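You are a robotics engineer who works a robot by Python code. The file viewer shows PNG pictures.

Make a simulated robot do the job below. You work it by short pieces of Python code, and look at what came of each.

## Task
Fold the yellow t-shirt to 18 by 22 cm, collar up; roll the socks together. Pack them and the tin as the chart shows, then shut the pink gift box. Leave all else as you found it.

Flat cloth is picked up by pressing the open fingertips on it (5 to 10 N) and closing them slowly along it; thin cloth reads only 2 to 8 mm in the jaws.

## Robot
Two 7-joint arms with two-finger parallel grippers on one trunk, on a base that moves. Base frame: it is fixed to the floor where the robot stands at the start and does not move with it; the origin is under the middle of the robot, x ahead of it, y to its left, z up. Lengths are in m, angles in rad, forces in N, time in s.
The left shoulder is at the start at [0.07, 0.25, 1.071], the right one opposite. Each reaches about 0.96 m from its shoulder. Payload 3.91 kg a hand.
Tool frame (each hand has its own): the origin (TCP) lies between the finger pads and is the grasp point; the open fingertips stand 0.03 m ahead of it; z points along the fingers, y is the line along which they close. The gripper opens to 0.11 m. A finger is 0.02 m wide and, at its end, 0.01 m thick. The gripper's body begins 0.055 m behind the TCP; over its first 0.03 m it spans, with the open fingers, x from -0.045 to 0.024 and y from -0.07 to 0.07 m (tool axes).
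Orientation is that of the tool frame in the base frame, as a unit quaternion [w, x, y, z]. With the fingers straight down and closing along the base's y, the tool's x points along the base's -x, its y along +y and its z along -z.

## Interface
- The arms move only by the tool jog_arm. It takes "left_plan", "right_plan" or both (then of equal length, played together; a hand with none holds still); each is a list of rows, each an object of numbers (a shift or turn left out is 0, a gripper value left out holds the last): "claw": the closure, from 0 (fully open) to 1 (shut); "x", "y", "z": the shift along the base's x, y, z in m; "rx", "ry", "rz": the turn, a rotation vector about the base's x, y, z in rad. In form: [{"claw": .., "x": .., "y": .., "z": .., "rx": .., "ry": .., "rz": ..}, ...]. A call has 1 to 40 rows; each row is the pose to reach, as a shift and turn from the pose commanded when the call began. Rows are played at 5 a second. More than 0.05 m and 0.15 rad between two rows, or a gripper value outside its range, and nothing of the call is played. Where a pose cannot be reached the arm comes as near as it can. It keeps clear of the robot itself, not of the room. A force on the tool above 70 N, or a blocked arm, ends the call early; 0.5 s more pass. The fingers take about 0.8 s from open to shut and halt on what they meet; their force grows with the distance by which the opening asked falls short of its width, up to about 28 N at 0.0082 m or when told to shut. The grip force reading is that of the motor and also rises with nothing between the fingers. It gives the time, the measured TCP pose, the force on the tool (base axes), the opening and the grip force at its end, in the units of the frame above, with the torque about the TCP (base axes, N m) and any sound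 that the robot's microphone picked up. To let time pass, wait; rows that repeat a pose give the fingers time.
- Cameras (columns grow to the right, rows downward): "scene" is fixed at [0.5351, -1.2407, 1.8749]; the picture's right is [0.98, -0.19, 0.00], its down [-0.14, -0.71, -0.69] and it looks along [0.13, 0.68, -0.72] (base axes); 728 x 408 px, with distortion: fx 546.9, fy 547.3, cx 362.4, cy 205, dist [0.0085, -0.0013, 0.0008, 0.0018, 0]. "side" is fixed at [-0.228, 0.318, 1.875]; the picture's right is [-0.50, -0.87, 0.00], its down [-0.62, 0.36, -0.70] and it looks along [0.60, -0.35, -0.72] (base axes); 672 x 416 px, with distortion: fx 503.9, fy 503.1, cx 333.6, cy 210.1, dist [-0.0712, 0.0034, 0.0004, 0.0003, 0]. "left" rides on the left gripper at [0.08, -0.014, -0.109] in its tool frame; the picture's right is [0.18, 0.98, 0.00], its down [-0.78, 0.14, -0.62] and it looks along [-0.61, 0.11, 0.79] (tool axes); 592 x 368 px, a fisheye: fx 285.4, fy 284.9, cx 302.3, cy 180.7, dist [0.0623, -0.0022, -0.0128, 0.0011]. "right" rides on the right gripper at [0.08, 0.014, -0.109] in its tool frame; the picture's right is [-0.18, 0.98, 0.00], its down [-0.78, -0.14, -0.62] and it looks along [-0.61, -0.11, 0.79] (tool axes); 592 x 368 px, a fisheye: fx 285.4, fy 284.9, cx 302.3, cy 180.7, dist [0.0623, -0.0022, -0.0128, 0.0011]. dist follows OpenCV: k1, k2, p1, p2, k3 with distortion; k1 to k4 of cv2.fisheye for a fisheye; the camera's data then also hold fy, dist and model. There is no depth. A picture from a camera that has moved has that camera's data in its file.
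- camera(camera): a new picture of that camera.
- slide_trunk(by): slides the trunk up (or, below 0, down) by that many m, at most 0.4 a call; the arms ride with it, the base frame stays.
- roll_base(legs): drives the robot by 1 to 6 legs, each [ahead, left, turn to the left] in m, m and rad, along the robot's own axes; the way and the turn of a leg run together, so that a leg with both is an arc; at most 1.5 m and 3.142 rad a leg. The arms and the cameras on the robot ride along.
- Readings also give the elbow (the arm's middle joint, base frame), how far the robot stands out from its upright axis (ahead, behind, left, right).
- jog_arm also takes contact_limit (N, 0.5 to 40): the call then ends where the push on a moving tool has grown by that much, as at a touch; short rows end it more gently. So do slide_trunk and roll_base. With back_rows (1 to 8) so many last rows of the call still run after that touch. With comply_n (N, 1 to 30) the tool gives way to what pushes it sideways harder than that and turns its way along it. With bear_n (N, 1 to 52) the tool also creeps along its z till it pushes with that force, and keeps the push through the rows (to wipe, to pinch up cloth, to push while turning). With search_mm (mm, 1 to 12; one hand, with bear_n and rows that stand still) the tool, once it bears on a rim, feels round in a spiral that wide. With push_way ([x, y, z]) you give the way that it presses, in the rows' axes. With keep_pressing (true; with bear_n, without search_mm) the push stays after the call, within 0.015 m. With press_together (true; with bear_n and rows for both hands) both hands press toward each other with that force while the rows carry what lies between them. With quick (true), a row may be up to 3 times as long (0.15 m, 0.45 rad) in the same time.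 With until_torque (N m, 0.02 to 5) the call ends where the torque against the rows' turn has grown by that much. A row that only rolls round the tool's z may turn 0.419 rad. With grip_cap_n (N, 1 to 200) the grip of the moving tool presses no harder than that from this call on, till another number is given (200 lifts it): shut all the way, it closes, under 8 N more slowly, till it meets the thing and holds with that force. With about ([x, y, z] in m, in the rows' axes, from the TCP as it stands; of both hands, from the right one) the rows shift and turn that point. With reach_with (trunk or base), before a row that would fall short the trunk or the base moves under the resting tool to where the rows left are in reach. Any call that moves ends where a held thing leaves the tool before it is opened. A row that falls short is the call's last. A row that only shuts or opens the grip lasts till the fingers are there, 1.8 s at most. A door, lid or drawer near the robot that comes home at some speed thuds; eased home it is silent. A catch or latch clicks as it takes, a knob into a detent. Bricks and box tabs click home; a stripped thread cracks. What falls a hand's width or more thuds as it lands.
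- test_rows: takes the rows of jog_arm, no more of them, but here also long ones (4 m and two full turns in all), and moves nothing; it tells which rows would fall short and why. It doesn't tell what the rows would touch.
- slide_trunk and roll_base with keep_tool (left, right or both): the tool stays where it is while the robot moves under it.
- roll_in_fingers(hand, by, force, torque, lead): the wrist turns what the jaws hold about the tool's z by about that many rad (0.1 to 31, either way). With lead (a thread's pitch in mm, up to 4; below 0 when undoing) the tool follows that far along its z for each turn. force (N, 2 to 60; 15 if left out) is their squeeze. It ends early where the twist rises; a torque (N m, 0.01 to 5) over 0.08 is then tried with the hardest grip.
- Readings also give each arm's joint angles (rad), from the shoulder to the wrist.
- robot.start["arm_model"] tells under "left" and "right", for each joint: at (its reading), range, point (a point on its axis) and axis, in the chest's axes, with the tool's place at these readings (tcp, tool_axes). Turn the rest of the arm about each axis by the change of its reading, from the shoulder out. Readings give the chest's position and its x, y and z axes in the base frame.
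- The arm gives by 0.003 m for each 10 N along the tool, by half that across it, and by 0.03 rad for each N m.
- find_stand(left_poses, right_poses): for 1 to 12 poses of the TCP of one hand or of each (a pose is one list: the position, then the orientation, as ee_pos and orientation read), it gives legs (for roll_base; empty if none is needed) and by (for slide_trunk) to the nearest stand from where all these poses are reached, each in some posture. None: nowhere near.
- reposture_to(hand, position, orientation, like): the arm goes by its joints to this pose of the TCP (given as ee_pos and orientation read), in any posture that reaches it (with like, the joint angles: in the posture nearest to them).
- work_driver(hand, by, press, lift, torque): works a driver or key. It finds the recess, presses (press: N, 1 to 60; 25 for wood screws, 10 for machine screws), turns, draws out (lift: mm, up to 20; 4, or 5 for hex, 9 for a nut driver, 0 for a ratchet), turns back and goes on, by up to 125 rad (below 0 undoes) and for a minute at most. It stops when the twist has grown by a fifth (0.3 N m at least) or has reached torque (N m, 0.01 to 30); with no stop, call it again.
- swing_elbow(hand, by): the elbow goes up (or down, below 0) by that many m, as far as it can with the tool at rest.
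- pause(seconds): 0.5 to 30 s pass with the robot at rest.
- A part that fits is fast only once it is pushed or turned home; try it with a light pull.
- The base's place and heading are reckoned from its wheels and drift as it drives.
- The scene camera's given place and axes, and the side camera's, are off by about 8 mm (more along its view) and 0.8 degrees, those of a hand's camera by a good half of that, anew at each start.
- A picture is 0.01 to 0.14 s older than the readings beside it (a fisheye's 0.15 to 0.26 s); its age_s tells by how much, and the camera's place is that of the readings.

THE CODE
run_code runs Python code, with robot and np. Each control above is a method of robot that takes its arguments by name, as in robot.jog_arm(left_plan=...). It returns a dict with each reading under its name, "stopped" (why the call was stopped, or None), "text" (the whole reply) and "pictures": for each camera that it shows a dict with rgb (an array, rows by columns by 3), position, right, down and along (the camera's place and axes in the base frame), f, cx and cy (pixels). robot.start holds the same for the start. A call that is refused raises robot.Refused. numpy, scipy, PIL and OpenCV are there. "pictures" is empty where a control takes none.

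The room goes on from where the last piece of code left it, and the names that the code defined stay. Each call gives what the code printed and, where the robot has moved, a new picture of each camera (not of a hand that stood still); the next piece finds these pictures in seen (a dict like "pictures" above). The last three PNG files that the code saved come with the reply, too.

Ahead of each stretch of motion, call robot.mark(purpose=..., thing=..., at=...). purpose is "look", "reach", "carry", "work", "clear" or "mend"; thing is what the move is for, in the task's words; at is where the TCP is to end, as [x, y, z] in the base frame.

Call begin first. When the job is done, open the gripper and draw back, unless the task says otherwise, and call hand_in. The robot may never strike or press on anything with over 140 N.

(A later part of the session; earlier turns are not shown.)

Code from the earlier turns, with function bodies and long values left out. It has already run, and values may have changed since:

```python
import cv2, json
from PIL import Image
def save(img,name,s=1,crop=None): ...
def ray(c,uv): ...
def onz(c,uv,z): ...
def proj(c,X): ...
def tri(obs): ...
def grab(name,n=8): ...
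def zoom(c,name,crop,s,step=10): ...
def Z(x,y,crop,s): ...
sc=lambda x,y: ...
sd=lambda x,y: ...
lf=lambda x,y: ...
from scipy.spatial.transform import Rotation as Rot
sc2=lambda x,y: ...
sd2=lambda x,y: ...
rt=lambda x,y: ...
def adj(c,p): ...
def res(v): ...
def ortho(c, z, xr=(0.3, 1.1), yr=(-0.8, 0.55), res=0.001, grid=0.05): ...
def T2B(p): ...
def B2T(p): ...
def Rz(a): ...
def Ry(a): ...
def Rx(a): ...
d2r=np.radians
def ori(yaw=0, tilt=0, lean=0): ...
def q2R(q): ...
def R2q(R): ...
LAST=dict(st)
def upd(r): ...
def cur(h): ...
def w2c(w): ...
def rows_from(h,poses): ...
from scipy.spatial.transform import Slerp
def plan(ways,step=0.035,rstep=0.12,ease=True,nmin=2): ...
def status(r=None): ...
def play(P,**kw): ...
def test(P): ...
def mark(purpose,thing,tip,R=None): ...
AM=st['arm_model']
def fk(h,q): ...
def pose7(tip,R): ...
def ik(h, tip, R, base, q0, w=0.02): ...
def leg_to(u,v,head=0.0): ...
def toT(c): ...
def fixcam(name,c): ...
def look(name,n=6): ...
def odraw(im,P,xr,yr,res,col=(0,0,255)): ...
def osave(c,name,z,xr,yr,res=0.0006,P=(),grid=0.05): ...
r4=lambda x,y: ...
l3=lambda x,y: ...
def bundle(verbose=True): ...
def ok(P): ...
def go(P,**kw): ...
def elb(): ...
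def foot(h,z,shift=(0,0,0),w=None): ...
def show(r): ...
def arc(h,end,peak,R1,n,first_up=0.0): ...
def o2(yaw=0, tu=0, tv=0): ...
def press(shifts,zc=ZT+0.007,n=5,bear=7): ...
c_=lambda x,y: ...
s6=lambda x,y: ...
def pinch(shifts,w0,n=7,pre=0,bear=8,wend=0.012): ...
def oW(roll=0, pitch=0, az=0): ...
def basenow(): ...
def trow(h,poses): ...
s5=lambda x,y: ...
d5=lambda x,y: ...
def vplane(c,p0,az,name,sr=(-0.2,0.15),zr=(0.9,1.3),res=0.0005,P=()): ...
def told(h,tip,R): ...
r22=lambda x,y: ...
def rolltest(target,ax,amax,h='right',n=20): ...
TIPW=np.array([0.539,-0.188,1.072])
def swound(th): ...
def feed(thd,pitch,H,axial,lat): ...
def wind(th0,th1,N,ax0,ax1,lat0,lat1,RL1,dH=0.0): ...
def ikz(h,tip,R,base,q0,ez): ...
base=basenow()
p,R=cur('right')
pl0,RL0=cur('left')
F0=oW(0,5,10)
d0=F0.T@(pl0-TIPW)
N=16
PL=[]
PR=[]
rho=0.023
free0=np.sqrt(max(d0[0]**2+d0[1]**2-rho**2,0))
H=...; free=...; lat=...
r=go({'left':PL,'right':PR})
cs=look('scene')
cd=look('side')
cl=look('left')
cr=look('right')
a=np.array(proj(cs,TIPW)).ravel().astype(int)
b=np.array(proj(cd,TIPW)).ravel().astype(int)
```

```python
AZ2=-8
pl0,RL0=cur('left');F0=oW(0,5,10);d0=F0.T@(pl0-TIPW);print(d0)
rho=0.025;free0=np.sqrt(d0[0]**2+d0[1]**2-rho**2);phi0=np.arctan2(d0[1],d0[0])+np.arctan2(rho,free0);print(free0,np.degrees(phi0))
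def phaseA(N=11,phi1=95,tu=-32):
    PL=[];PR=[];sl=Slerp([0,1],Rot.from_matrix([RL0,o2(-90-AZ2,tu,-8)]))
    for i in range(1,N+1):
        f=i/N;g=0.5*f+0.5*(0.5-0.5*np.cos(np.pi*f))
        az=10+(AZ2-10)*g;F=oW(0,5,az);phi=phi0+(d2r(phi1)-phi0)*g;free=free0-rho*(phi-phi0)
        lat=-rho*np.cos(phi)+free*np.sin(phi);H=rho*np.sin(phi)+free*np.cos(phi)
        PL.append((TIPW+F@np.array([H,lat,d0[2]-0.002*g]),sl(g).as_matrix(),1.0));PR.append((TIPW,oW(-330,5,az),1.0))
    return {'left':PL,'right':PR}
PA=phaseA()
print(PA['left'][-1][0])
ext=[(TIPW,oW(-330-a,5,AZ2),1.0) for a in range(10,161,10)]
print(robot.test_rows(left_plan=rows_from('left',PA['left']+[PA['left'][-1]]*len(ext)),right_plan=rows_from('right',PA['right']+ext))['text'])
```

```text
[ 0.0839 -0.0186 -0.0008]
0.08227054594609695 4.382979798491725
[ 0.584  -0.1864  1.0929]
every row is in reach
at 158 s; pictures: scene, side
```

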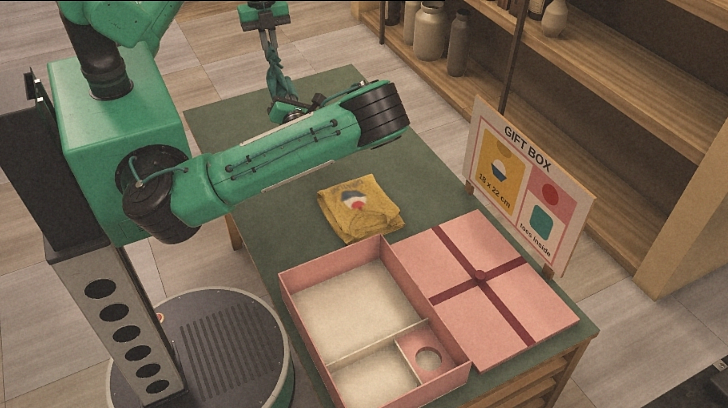

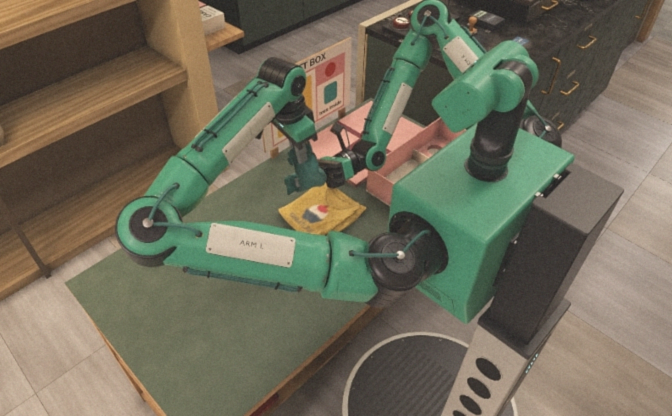

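```python
mark('work','socks',PA['left'][-1][0],PA['left'][-1][1])
r=go(PA);status(r);elb()
def sockviews(c0=None):
    global cs,cd,cl,cr
    c0=TIPW if c0 is None else c0
    cs=look('scene');cd=look('side');cl=look('left');cr=look('right')
    a=np.array(proj(cs,c0)).ravel().astype(int);b=np.array(proj(cd,c0)).ravel().astype(int)
    zoom(cs,'a.png',(max(a[0]-70,0),max(a[1]-65,0),a[0]+70,a[1]+55),5)
    zoom(cd,'b.png',(b[0]-70,max(b[1]-65,0),b[0]+70,b[1]+55),5)
    Image.fromarray(cv2.resize(np.hstack([cl['rgb'][:300,120:480],cr['rgb'][:300,120:480]]),None,fx=2,fy=2,interpolation=cv2.INTER_CUBIC)).save('c.png')
sockviews()
```

```text
> left joints allow a turn about the tool's z of: [2.793, -3.84]
  > right joints allow a turn about the tool's z of: [5.411, -2.618]
left tip [ 0.5845 -0.1866  1.0929] z [-0.53 -0.13 -0.84] y [ 0.83  0.13 -0.54] w 0.007 F [0.2, 0.1, -0.3] g 5.3 q [ 1.77  0.67 -1.56  1.7   2.31 -1.81 -0.25]
right tip [ 0.5394 -0.1891  1.0726] z [-0.14  0.99  0.09] y [ 0.85  0.16 -0.5 ] w 0.0039 F [0.4, 0.8, 0.2] g 27.5 q [ 1.85  0.37 -2.22  2.02  1.35  0.7  -2.42]
elbows [0.4948 0.1523 1.236 ] [ 0.542  -0.7095  1.264 ] chest z 1.1712
at 160 s; pictures: scene, right, left, side, a.png, b.png, c.png
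```

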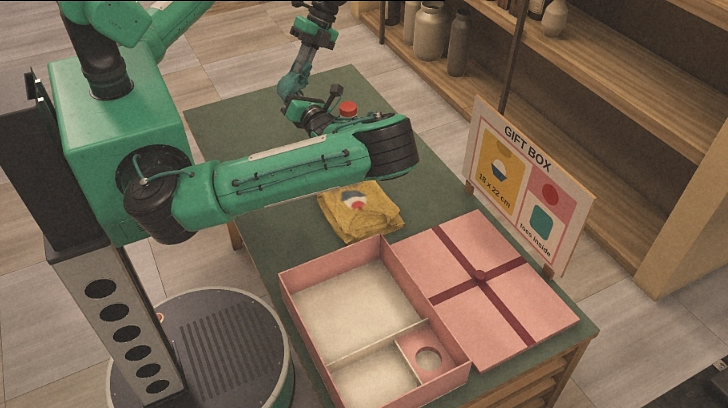

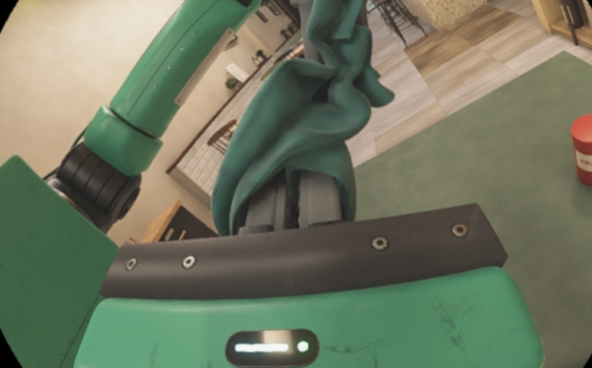

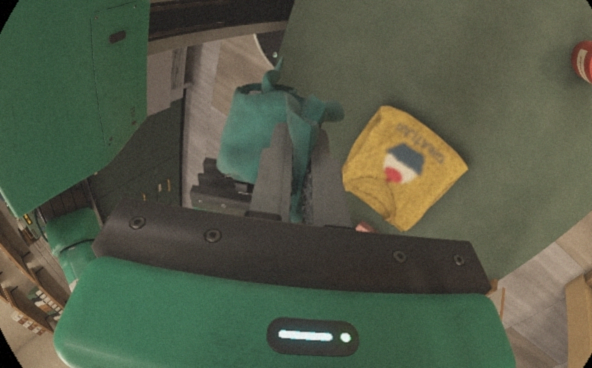

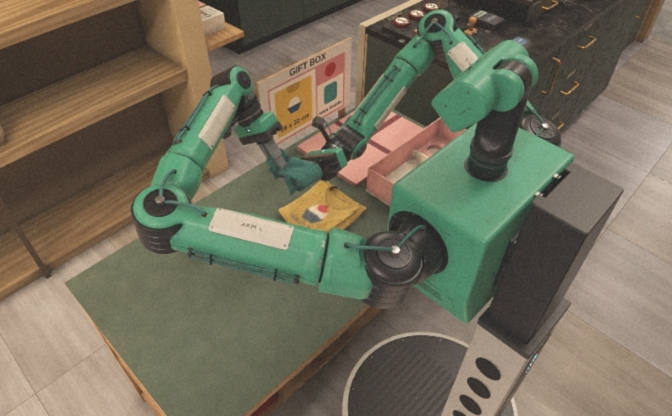

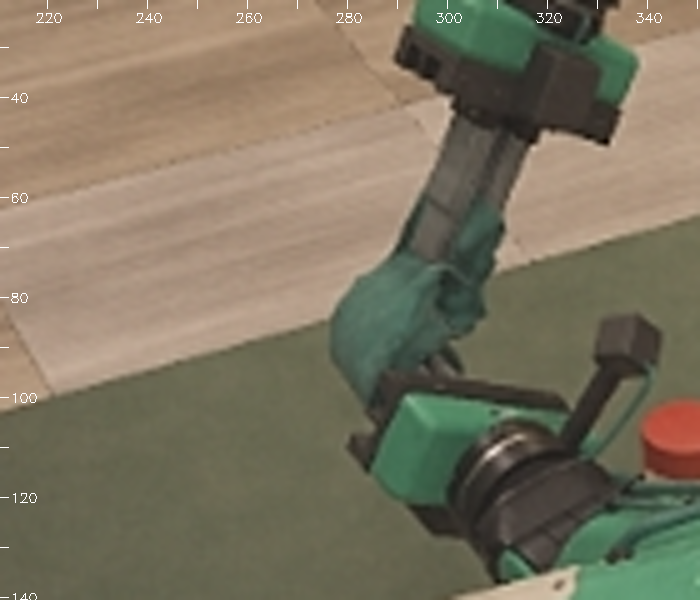

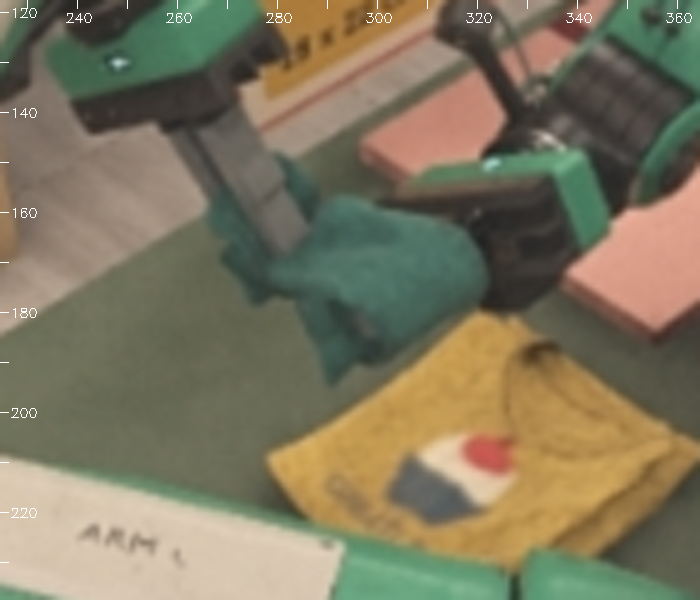

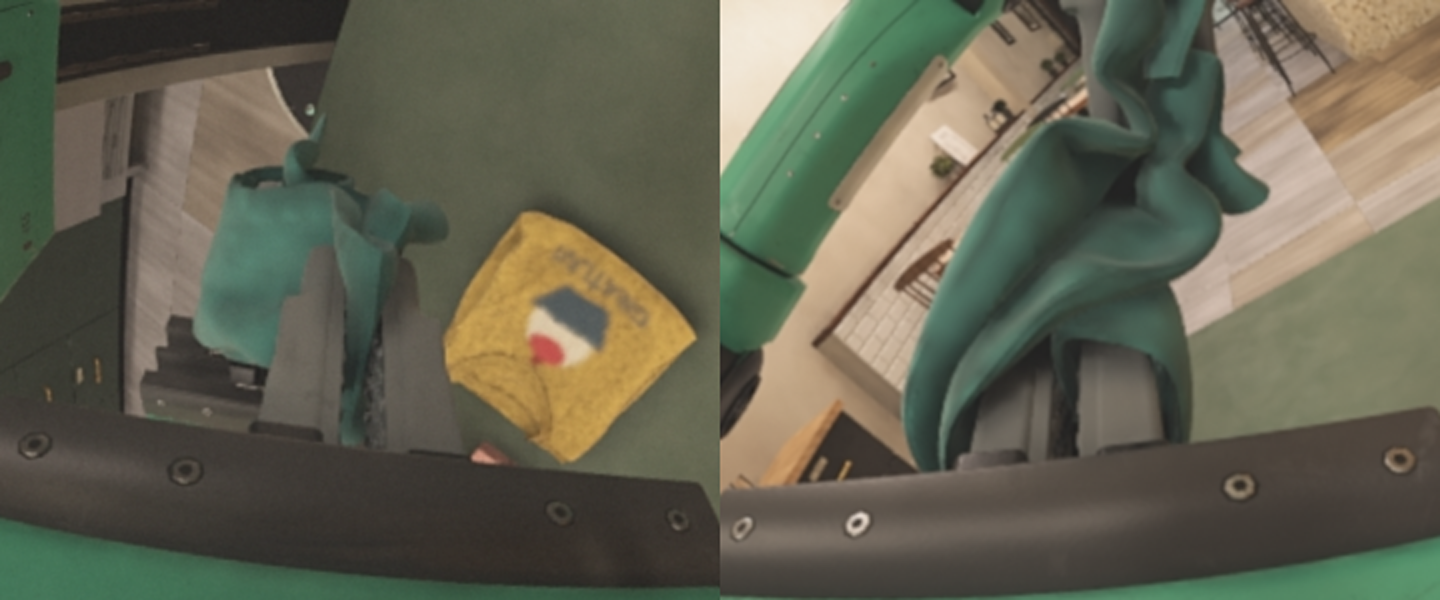

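```python
F=oW(0,5,AZ2);pl0,RL0=cur('left');d0=F.T@(pl0-TIPW);print(d0)
ths=[7,18,30,38,46,54,62,70,78,86,94,102,110,118,126,134,141,145]
ths=[6,14,22,30,38,46,54,62,70,78,86,94,102,110,118,126,134,141,145]
PL=[];PR=[]
for i,a in enumerate(ths):
    g=min(1,(i+1)/4);g2=np.clip((i-4)/6,0,1)
    H=d0[0]+(0.009-d0[0])*g-0.004*g2;lat=d0[1]+0.001*g+0.008*g2
    c=1.0 if i<3 else w2c(0.026)
    PL.append((TIPW+F@np.array([H,lat,d0[2]]),RL0,c));PR.append((TIPW,oW(-330-a,5,AZ2),1.0))
mark('work','socks',TIPW,oW(-475,5,AZ2))
r=go({'left':PL,'right':PR});status(r);elb()
sockviews()
```

```text
[ 0.0212  0.0453 -0.0031]
  > left joints allow a turn about the tool's z of: [2.793, -3.84]
  > right joints allow a turn about the tool's z of: [6.283, -0.175]
left tip [ 0.5927 -0.1841  1.0766] z [-0.53 -0.13 -0.84] y [ 0.83  0.13 -0.54] w 0.026 F [0.1, 0.2, -0.2] g 0.0 q [ 1.75  0.67 -1.58  1.68  2.28 -1.8  -0.28]
right tip [ 0.5389 -0.1881  1.0712] z [-0.14  0.99  0.08] y [-0.41 -0.13  0.9 ] w 0.0039 F [0.7, 0.4, -0.4] g 27.6 q [ 0.92  0.48 -1.16  2.02 -1.    0.42 -3.01]
elbows [0.4966 0.1518 1.2298] [ 0.4695 -0.7466  0.9568] chest z 1.1713
at 165 s; pictures: scene, right, left, side, a.png, b.png, c.png
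```

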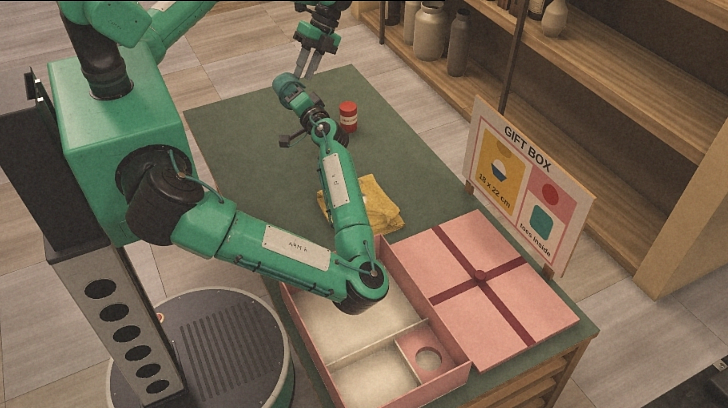

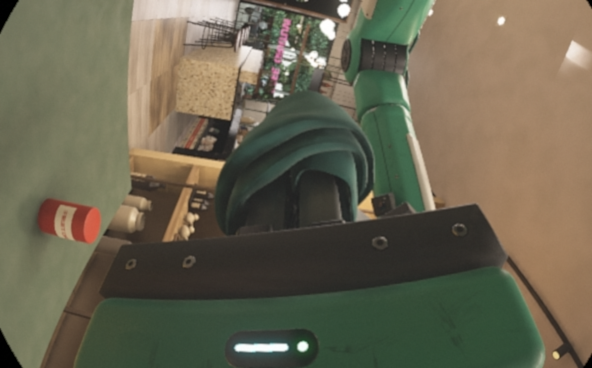

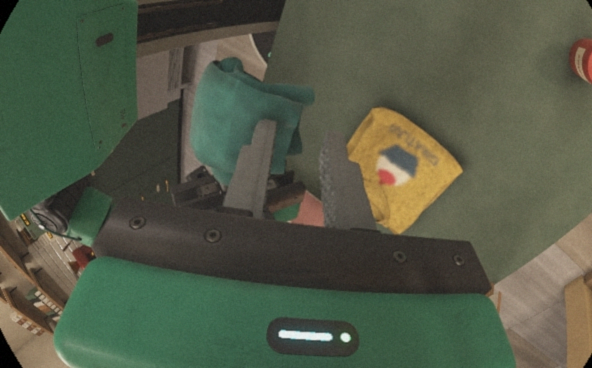

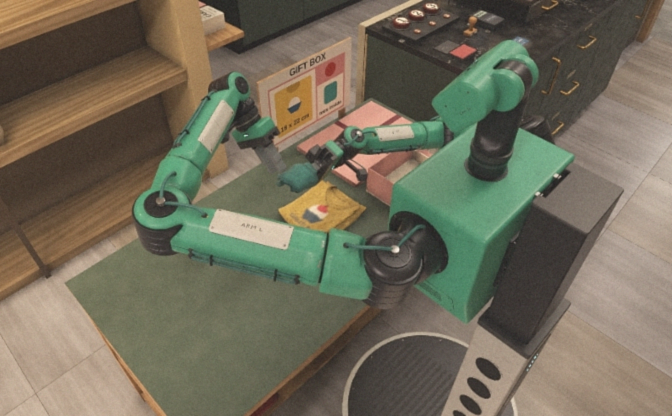

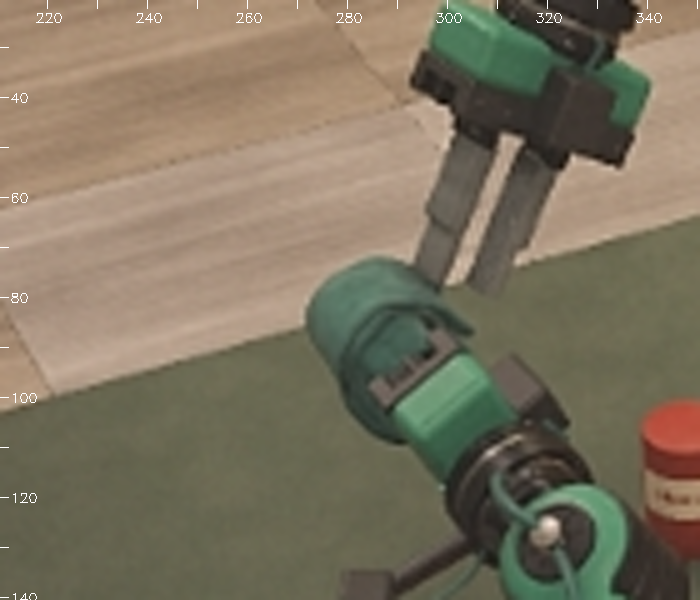

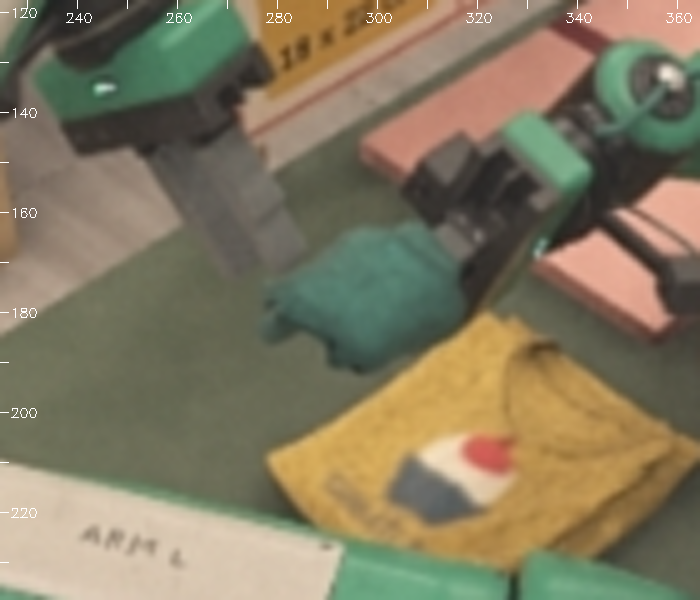

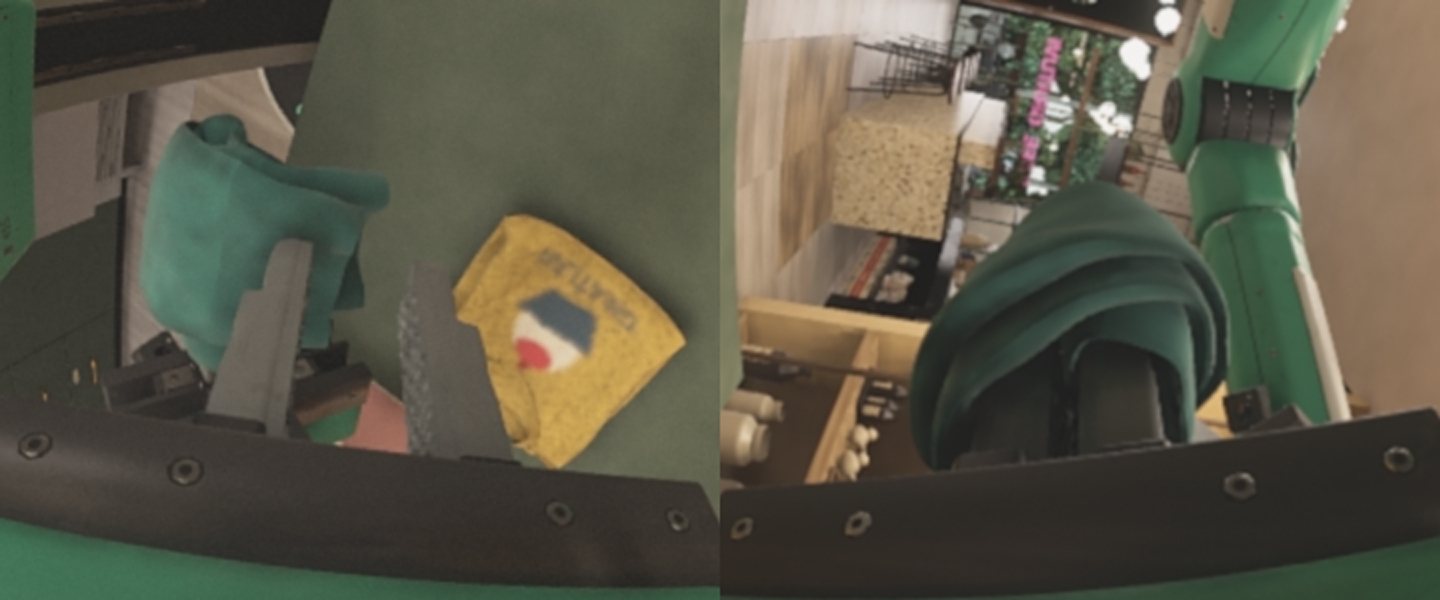

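```python
F=oW(0,5,AZ2);pr,Rr=cur('right')
def overlay(c,pts,name,crop,s,cols=None):
    im=cv2.resize(c['rgb'][crop[1]:crop[3],crop[0]:crop[2]],None,fx=s,fy=s,interpolation=cv2.INTER_CUBIC).copy()
    for j,L in enumerate(pts):
        uv=np.array(proj(c,np.array(L))).reshape(-1,2);uv=(uv-[crop[0],crop[1]]+0.5)*s
        col=[(255,0,0),(255,255,0),(255,255,255),(0,0,255),(255,0,255),(0,255,255)][j%6]
        if len(L)==1: cv2.circle(im,tuple(int(x) for x in uv[0]),3,col,-1)
        else: cv2.polylines(im,[uv.astype(np.int32)],False,col,1,cv2.LINE_AA)
    Image.fromarray(im).save(name)
ring=lambda ax,r_: [pr+F@np.array([r_*np.cos(a),r_*np.sin(a),ax]) for a in np.linspace(0,2*np.pi,40)]
L=[ring(0,0.028),ring(0.02,0.028),ring(-0.06,0.028),[pr+F[:,2]*a for a in(-0.085,0.04)],[pr]]
overlay(cl,L,'a.png',(170,30,370,230),5)
overlay(cd,L,'b.png',(260,145,340,205),10)
overlay(cs,L,'c.png',(255,55,335,125),10)
```

```text
at 165 s; pictures: a.png, b.png, c.png
```

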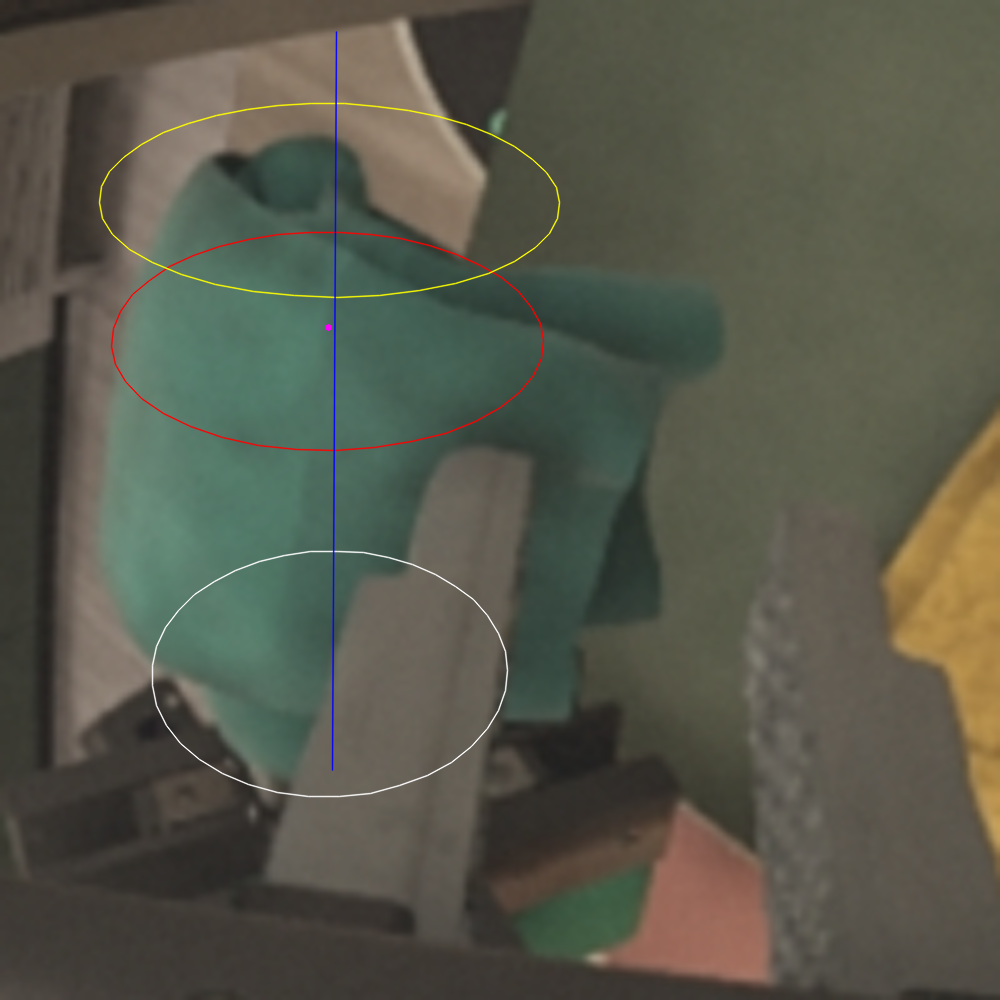

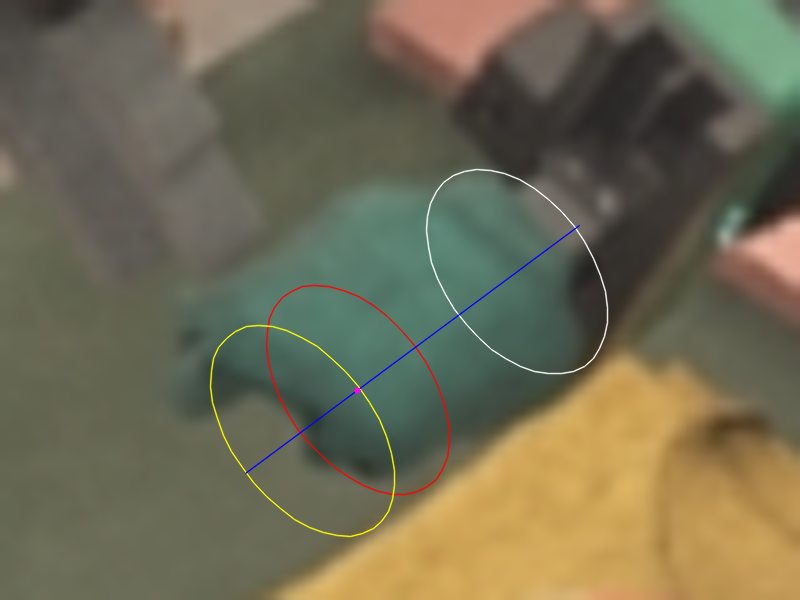

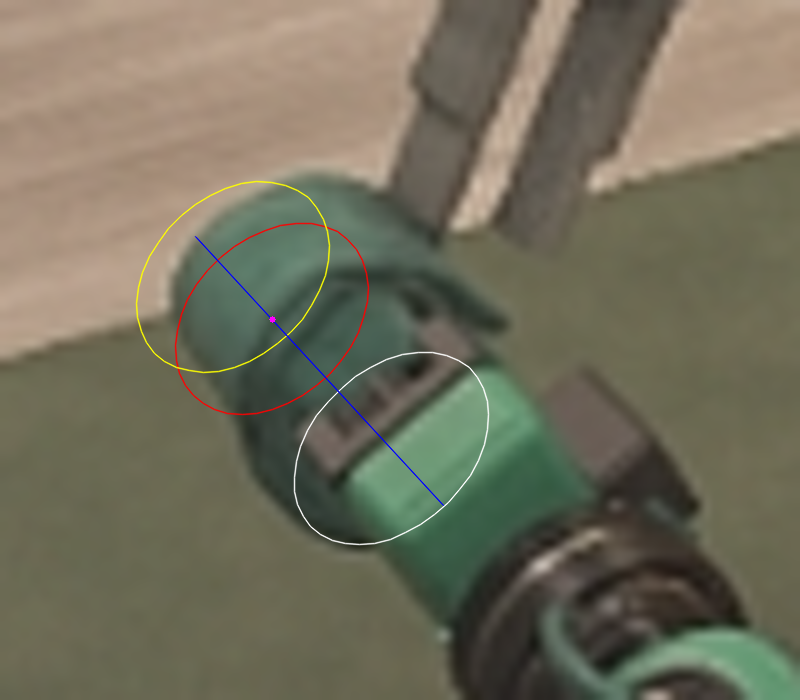

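```python
def oG(t,tv=0):
    z=-F[:,0]*np.cos(d2r(t))+F[:,1]*np.sin(d2r(t));x=F[:,2].copy();R=np.array([x,np.cross(z,x),z]).T
    return R@Ry(d2r(tv))
print(oG(0),o2(-82,0,5))
b=basenow();qL=np.array(LAST['left_joint angles']);qR=np.array(LAST['right_joint angles']);print(b,AM['left']['range'])
for t in(0,15,25,35):
    R=oG(t);c=pr+F[:,2]*0.013
    for d in(-0.05,0.024):
        q,e1,e2,el=ik('left',c+R[:,2]*d,R,b,qL);print(t,d,np.round(q,2),round(e1,4),round(e2,3),el)
print('stand')
for bv in(-0.55,-0.6):
  for cz in(1.171,1.08):
    b2=(0.105,bv,0,cz);print(b2)
    for nm,h,p,R,q0 in [('sock','left',(0.445,-0.84,0.755),o2(-90,-20,0),qL),('sock-120','left',(0.445,-0.84,0.755),Rz(d2r(-25))@o2(-90,-20,0),qL),('tin','left',(0.794,-0.033,0.795),o2(0,15,0),qL),('hole','left',(0.582,-0.872,0.80),Rz(d2r(-80))@o2(0,15,0),qL)]:
        q,e1,e2,el=ik(h,p,R,b2,q0);print('  ',nm,np.round(q,2),round(e1,4),round(e2,3),el)
```

```text
[[-0.1386  0.9903 -0.0121]
 [ 0.9865  0.1392  0.0863]
 [ 0.0872 -0.     -0.9962]] [[-0.1392  0.9903  0.    ]
 [ 0.9865  0.1386  0.0872]
 [ 0.0863  0.0121 -0.9962]]
(np.float64(0.10518414025543954), np.float64(-0.3309455795727207), np.float64(0.005473965940878955), 1.1713) [[-1.15192, 2.96706], [-0.40143, 2.56563], [-2.56563, 2.56563], [0.03491, 2.51327], [-2.86234, 2.86234], [-2.00713, 2.00713], [-3.00197, 3.00197]]
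0 -0.05 [ 1.97  0.69 -1.53  2.09  1.99 -1.76 -0.01] 0.0 0.0 [0.4643 0.1619 1.2973]
0 0.024 [ 1.85  0.72 -1.6   2.17  1.83 -1.67  0.01] 0.0 0.0 [0.4701 0.1721 1.2573]
15 -0.05 [ 2.    0.69 -1.5   2.27  1.8  -1.74  0.13] 0.0 0.0 [0.46   0.162  1.3067]
15 0.024 [ 1.86  0.72 -1.58  2.31  1.6  -1.68  0.12] 0.0 0.0 [0.4699 0.1714 1.2599]
25 -0.05 [ 2.    0.67 -1.49  2.39  1.66 -1.76  0.24] 0.0 0.0 [0.4634 0.1561 1.3099]
25 0.024 [ 1.85  0.71 -1.58  2.4   1.43 -1.72  0.2 ] 0.0 0.0 [0.4735 0.1677 1.2579]
35 -0.05 [ 1.98  0.63 -1.47  2.48  1.53 -1.83  0.35] 0.0042 0.02 [0.4764 0.1402 1.3078]
35 0.024 [ 1.83  0.69 -1.6   2.48  1.25 -1.77  0.28] 0.0 0.0 [0.4802 0.1609 1.2534]
stand
(0.105, -0.55, 0, 1.171)
   sock [ 1.03 -0.37 -1.58  1.15  1.38 -1.54 -0.05] 0.0044 0.021 [ 0.4848 -0.4631  0.9828]
   sock-120 [ 1.02 -0.37 -1.57  1.17  1.33 -1.61 -0.44] 0.0208 0.099 [ 0.4832 -0.4631  0.9801]
   tin [ 1.44  1.03 -1.82  1.27  1.54 -0.96  0.28] 0.0 0.0 [0.3936 0.0327 1.1381]
   hole [ 1.43 -0.37 -1.87  1.14  1.52 -1.03  0.15] 0.0 0.0 [ 0.5335 -0.4616  1.1148]
(0.105, -0.55, 0, 1.08)
   sock [ 1.24 -0.37 -1.57  1.25  1.59 -1.55  0.05] 0.0034 0.016 [ 0.5178 -0.4631  0.9627]
   sock-120 [ 1.24 -0.37 -1.57  1.27  1.56 -1.62 -0.34] 0.0202 0.096 [ 0.5172 -0.4631  0.9611]
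   tin [ 1.58  1.08 -1.78  1.35  1.54 -1.13  0.29] 0.0 0.0 [0.3785 0.0439 1.0779]
   hole [ 1.59 -0.35 -1.78  1.21  1.62 -1.11  0.17] 0.0 0.0 [ 0.5415 -0.4533  1.0833]
(0.105, -0.6, 0, 1.171)
   sock [ 1.32 -0.3  -1.89  1.31  1.76 -1.26 -0.01] 0.0 0.0 [ 0.5346 -0.4867  1.072 ]
   sock-120 [ 1.25 -0.37 -1.83  1.21  1.67 -1.47 -0.42] 0.0 0.0 [ 0.5174 -0.5124  1.0518]
   tin [ 1.44  1.04 -1.84  1.16  1.63 -0.94  0.13] 0.0 0.0 [ 0.3882 -0.0136  1.1389]
   hole [ 1.41 -0.23 -1.83  1.32  1.42 -1.06  0.2 ] 0.0 0.0 [ 0.5518 -0.4579  1.1064]
(0.105, -0.6, 0, 1.08)
   sock [ 1.47 -0.28 -1.8   1.41  1.87 -1.32  0.06] 0.0 0.0 [ 0.5485 -0.4793  1.0407]
   sock-120 [ 1.48 -0.37 -1.81  1.32  1.87 -1.47 -0.36] 0.0 0.0 [ 0.5361 -0.5112  1.0425]
   tin [ 1.58  1.1  -1.79  1.24  1.6  -1.12  0.15] 0.0 0.0 [ 0.3717 -0.002   1.0783]
   hole [ 1.57 -0.21 -1.75  1.39  1.55 -1.14  0.22] 0.0 0.0 [ 0.5591 -0.4512  1.077 ]
at 165 s; pictures: none, as the robot has not moved
```

```python
RG=oG(20);cG=pr+F[:,2]*0.012
pl0,RL0=cur('left')
W=[(pl0-RL0[:,2]*0.035,oG(-25),w2c(0.04)),(cG+F[:,0]*0.062+F[:,1]*0.028,oG(-3),0.0),(cG-RG[:,2]*0.05+RG[:,1]*0.006,RG,0.0),(cG+RG[:,2]*0.022+RG[:,1]*0.005,RG,0.0)]
mark('reach','sock roll',W[-1][0],RG)
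r=go(plan({'left':W},step=0.025,rstep=0.11));status(r);elb()
cs=look('scene');cd=look('side');cl=look('left');cr=look('right')
L=[ring(0,0.028),ring(0.02,0.028),ring(-0.06,0.028),[pr+F[:,2]*a for a in(-0.085,0.04)],[pr]]
overlay(cl,L,'a.png',(150,60,460,260),3)
overlay(cd,L,'b.png',(255,135,345,215),8)
overlay(cs,L,'c.png',(240,45,340,125),8)
```

```text
> left joints allow a turn about the tool's z of: [3.142, -2.793]
left tip [ 0.5499 -0.1724  1.0531] z [ 0.32  0.13 -0.94] y [0.94 0.1  0.34] w 0.11 F [0.2, 0.0, 0.2] g 0.0 q [ 2.06  0.71 -1.78  2.35  1.58 -1.54  0.15]
right tip [ 0.5387 -0.188   1.0713] z [-0.14  0.99  0.08] y [-0.41 -0.13  0.9 ] w 0.0039 F [0.6, 0.5, 0.0] g 28.4 q [ 0.92  0.48 -1.16  2.02 -1.    0.42 -3.01]
elbows [0.4561 0.1671 1.3152] [ 0.4695 -0.7466  0.9568] chest z 1.1709
at 168 s; pictures: scene, left, side, a.png, b.png, c.png
```

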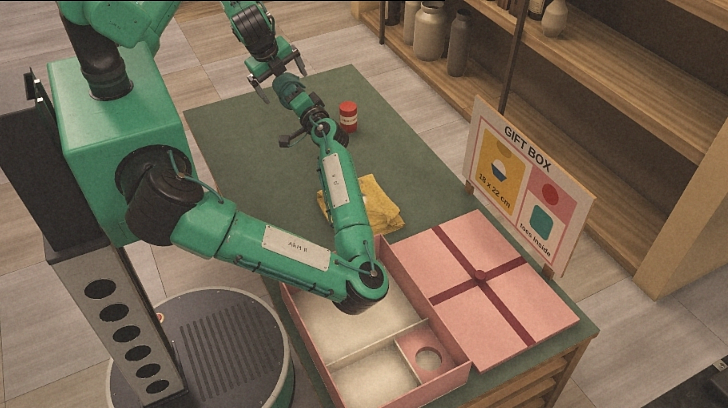

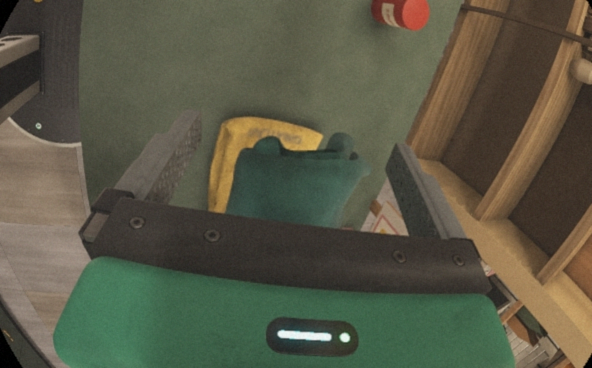

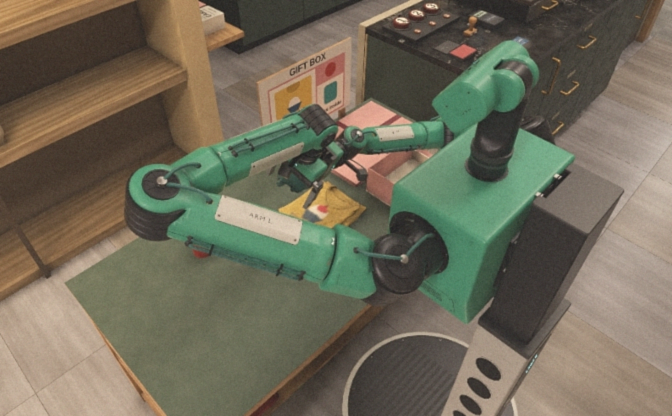

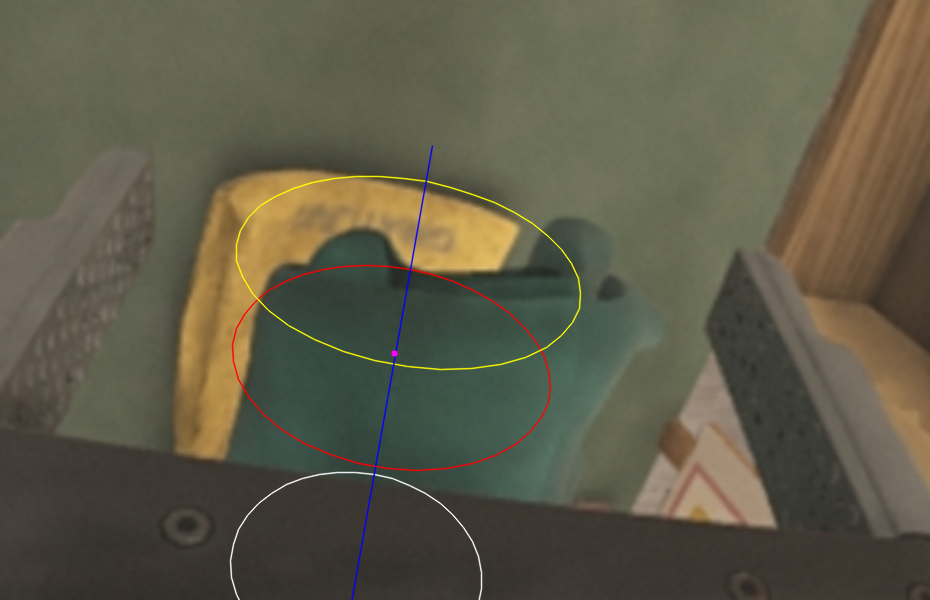

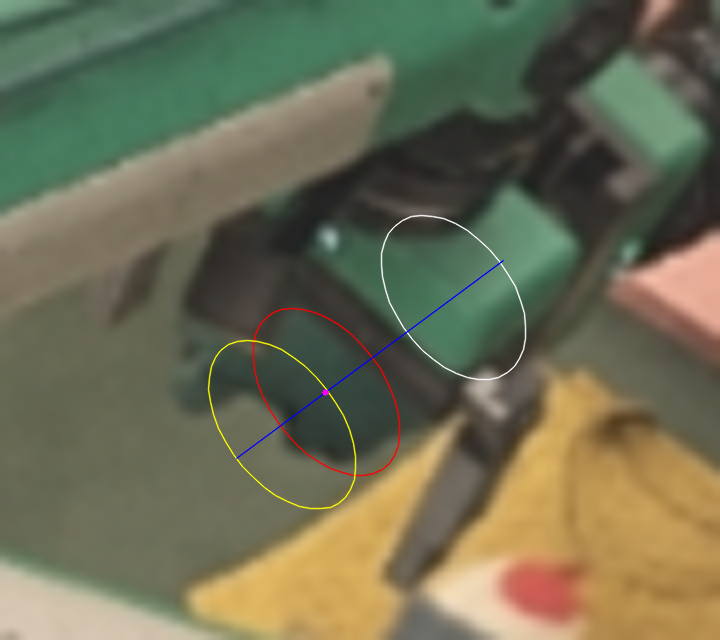

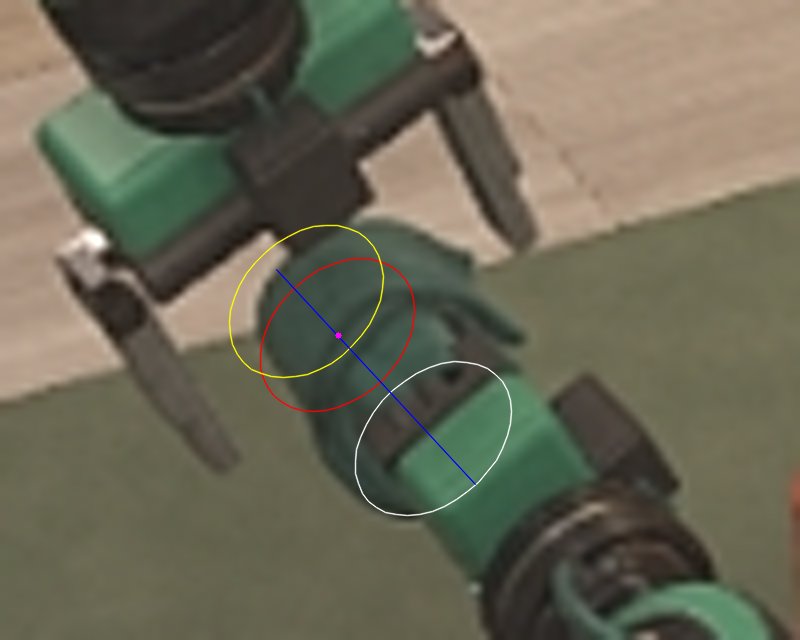

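```python
pl0,RL0=cur('left');pe=pr+F[:,2]*0.0105+RG[:,2]*0.022-RG[:,1]*0.001
ws=[0.09,0.07,0.054,0.04,0.028,0.016,0.0,0.0,0.0]
PL=[(pl0+(pe-pl0)*min(1,(i+1)/4),RG,w2c(w)) for i,w in enumerate(ws)]
mark('reach','sock roll',pe,RG)
r=go({'left':PL});status(r)
cs=look('scene');cd=look('side');cl=look('left');cr=look('right')
overlay(cl,[[pr]],'a.png',(150,60,460,260),3)
overlay(cd,[[pr]],'b.png',(255,135,345,215),8)
overlay(cs,[[pr]],'c.png',(240,45,340,125),8)
```

```text
> left joints allow a turn about the tool's z of: [3.142, -2.793]
left tip [ 0.5413 -0.1739  1.0505] z [ 0.33  0.13 -0.94] y [0.93 0.1  0.34] w 0.0104 F [-8.5, 6.9, -0.1] g 26.0 q [ 2.05  0.7  -1.77  2.37  1.58 -1.55  0.18]
right tip [ 0.5428 -0.1913  1.0718] z [-0.13  0.99  0.08] y [-0.41 -0.13  0.9 ] w 0.0039 F [9.4, -5.9, 0.9] g 28.4 q [ 0.92  0.48 -1.15  2.01 -0.99  0.42 -3.02]
at 171 s; pictures: scene, right, left, side, a.png, b.png, c.png
```

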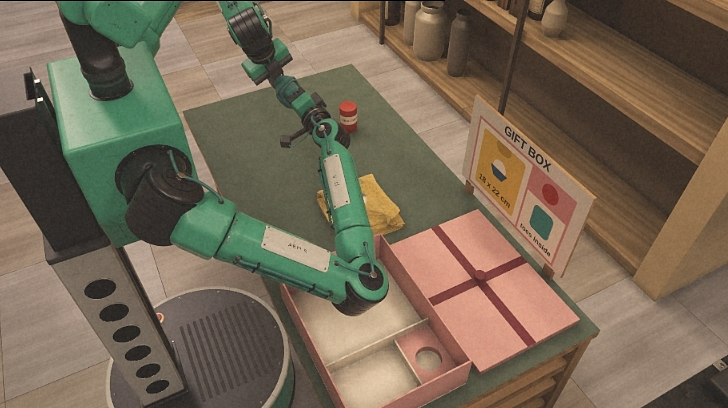

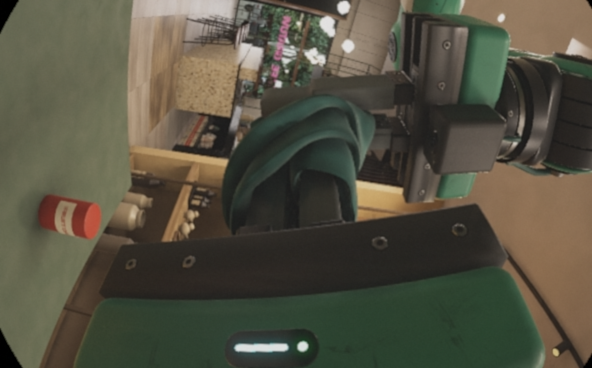

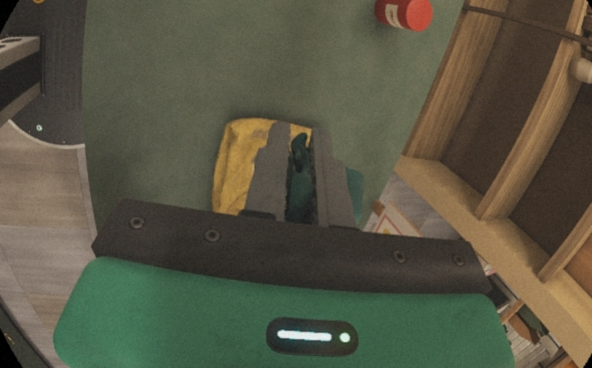

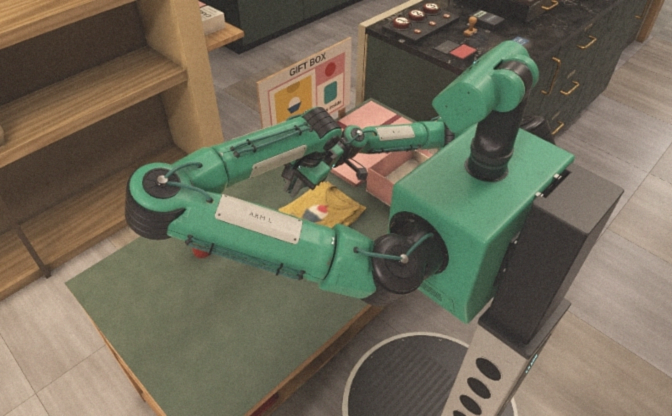

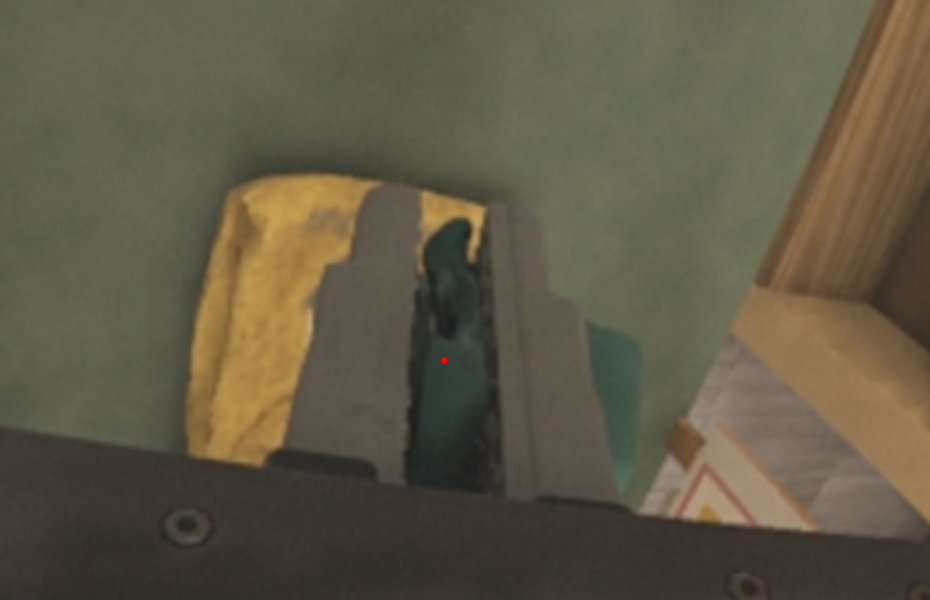

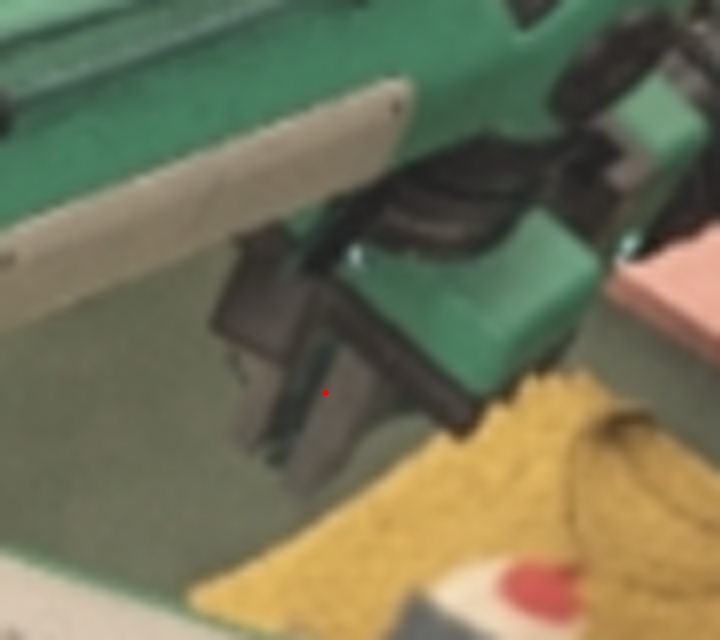

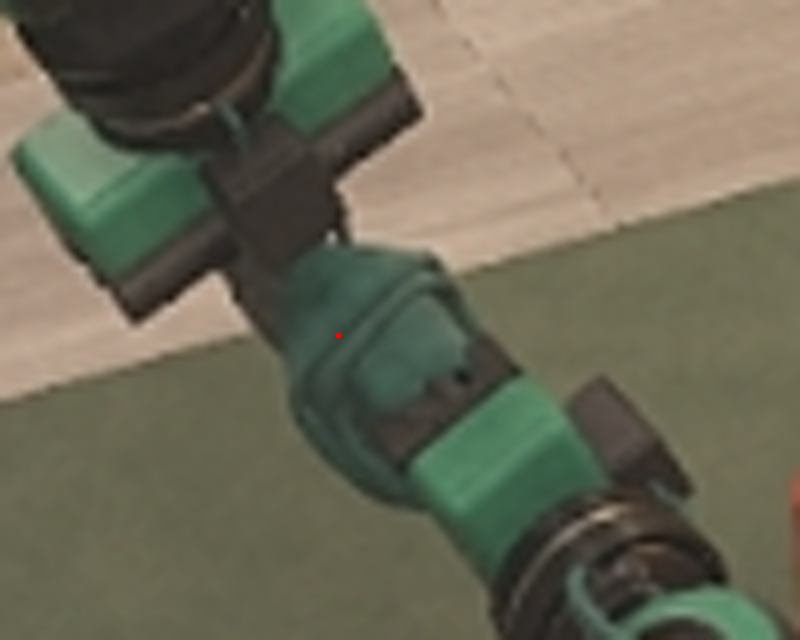

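```python
p0,R_0=cur('right');axs=F[:,2]
ds=[0.0,0.001,0.003,0.007,0.012,0.018,0.024,0.030,0.035]
PR=[(p0-axs*d,R_0@Rz(d2r(6*d/0.035)),w2c(0.009)) for d in ds]
mark('clear','sock roll',PR[-1][0],PR[-1][1])
r=go({'right':PR});status(r);elb()
cs=look('scene');cd=look('side');cl=look('left');cr=look('right')
overlay(cr,[[pr]],'a.png',(150,40,460,260),3)
overlay(cd,[[pr]],'b.png',(265,130,355,210),8)
overlay(cs,[[pr]],'c.png',(245,55,345,135),8)
```

```text
> right joints allow a turn about the tool's z of: [6.283, -0.175]
left tip [ 0.543  -0.1755  1.0516] z [ 0.33  0.13 -0.94] y [0.93 0.1  0.34] w 0.0086 F [0.3, 0.3, -0.1] g 20.3 q [ 2.05  0.7  -1.77  2.37  1.58 -1.55  0.18]
right tip [ 0.5441 -0.2221  1.0686] z [-0.14  0.99  0.08] y [-0.31 -0.12  0.94] w 0.0088 F [0.5, 0.9, 0.3] g 0.0 q [ 0.76  0.48 -0.96  2.04 -1.1   0.59 -2.85]
elbows [0.4584 0.1636 1.3158] [ 0.4318 -0.7519  0.917 ] chest z 1.1714
at 179 s; pictures: scene, right, side, a.png, b.png, c.png
```

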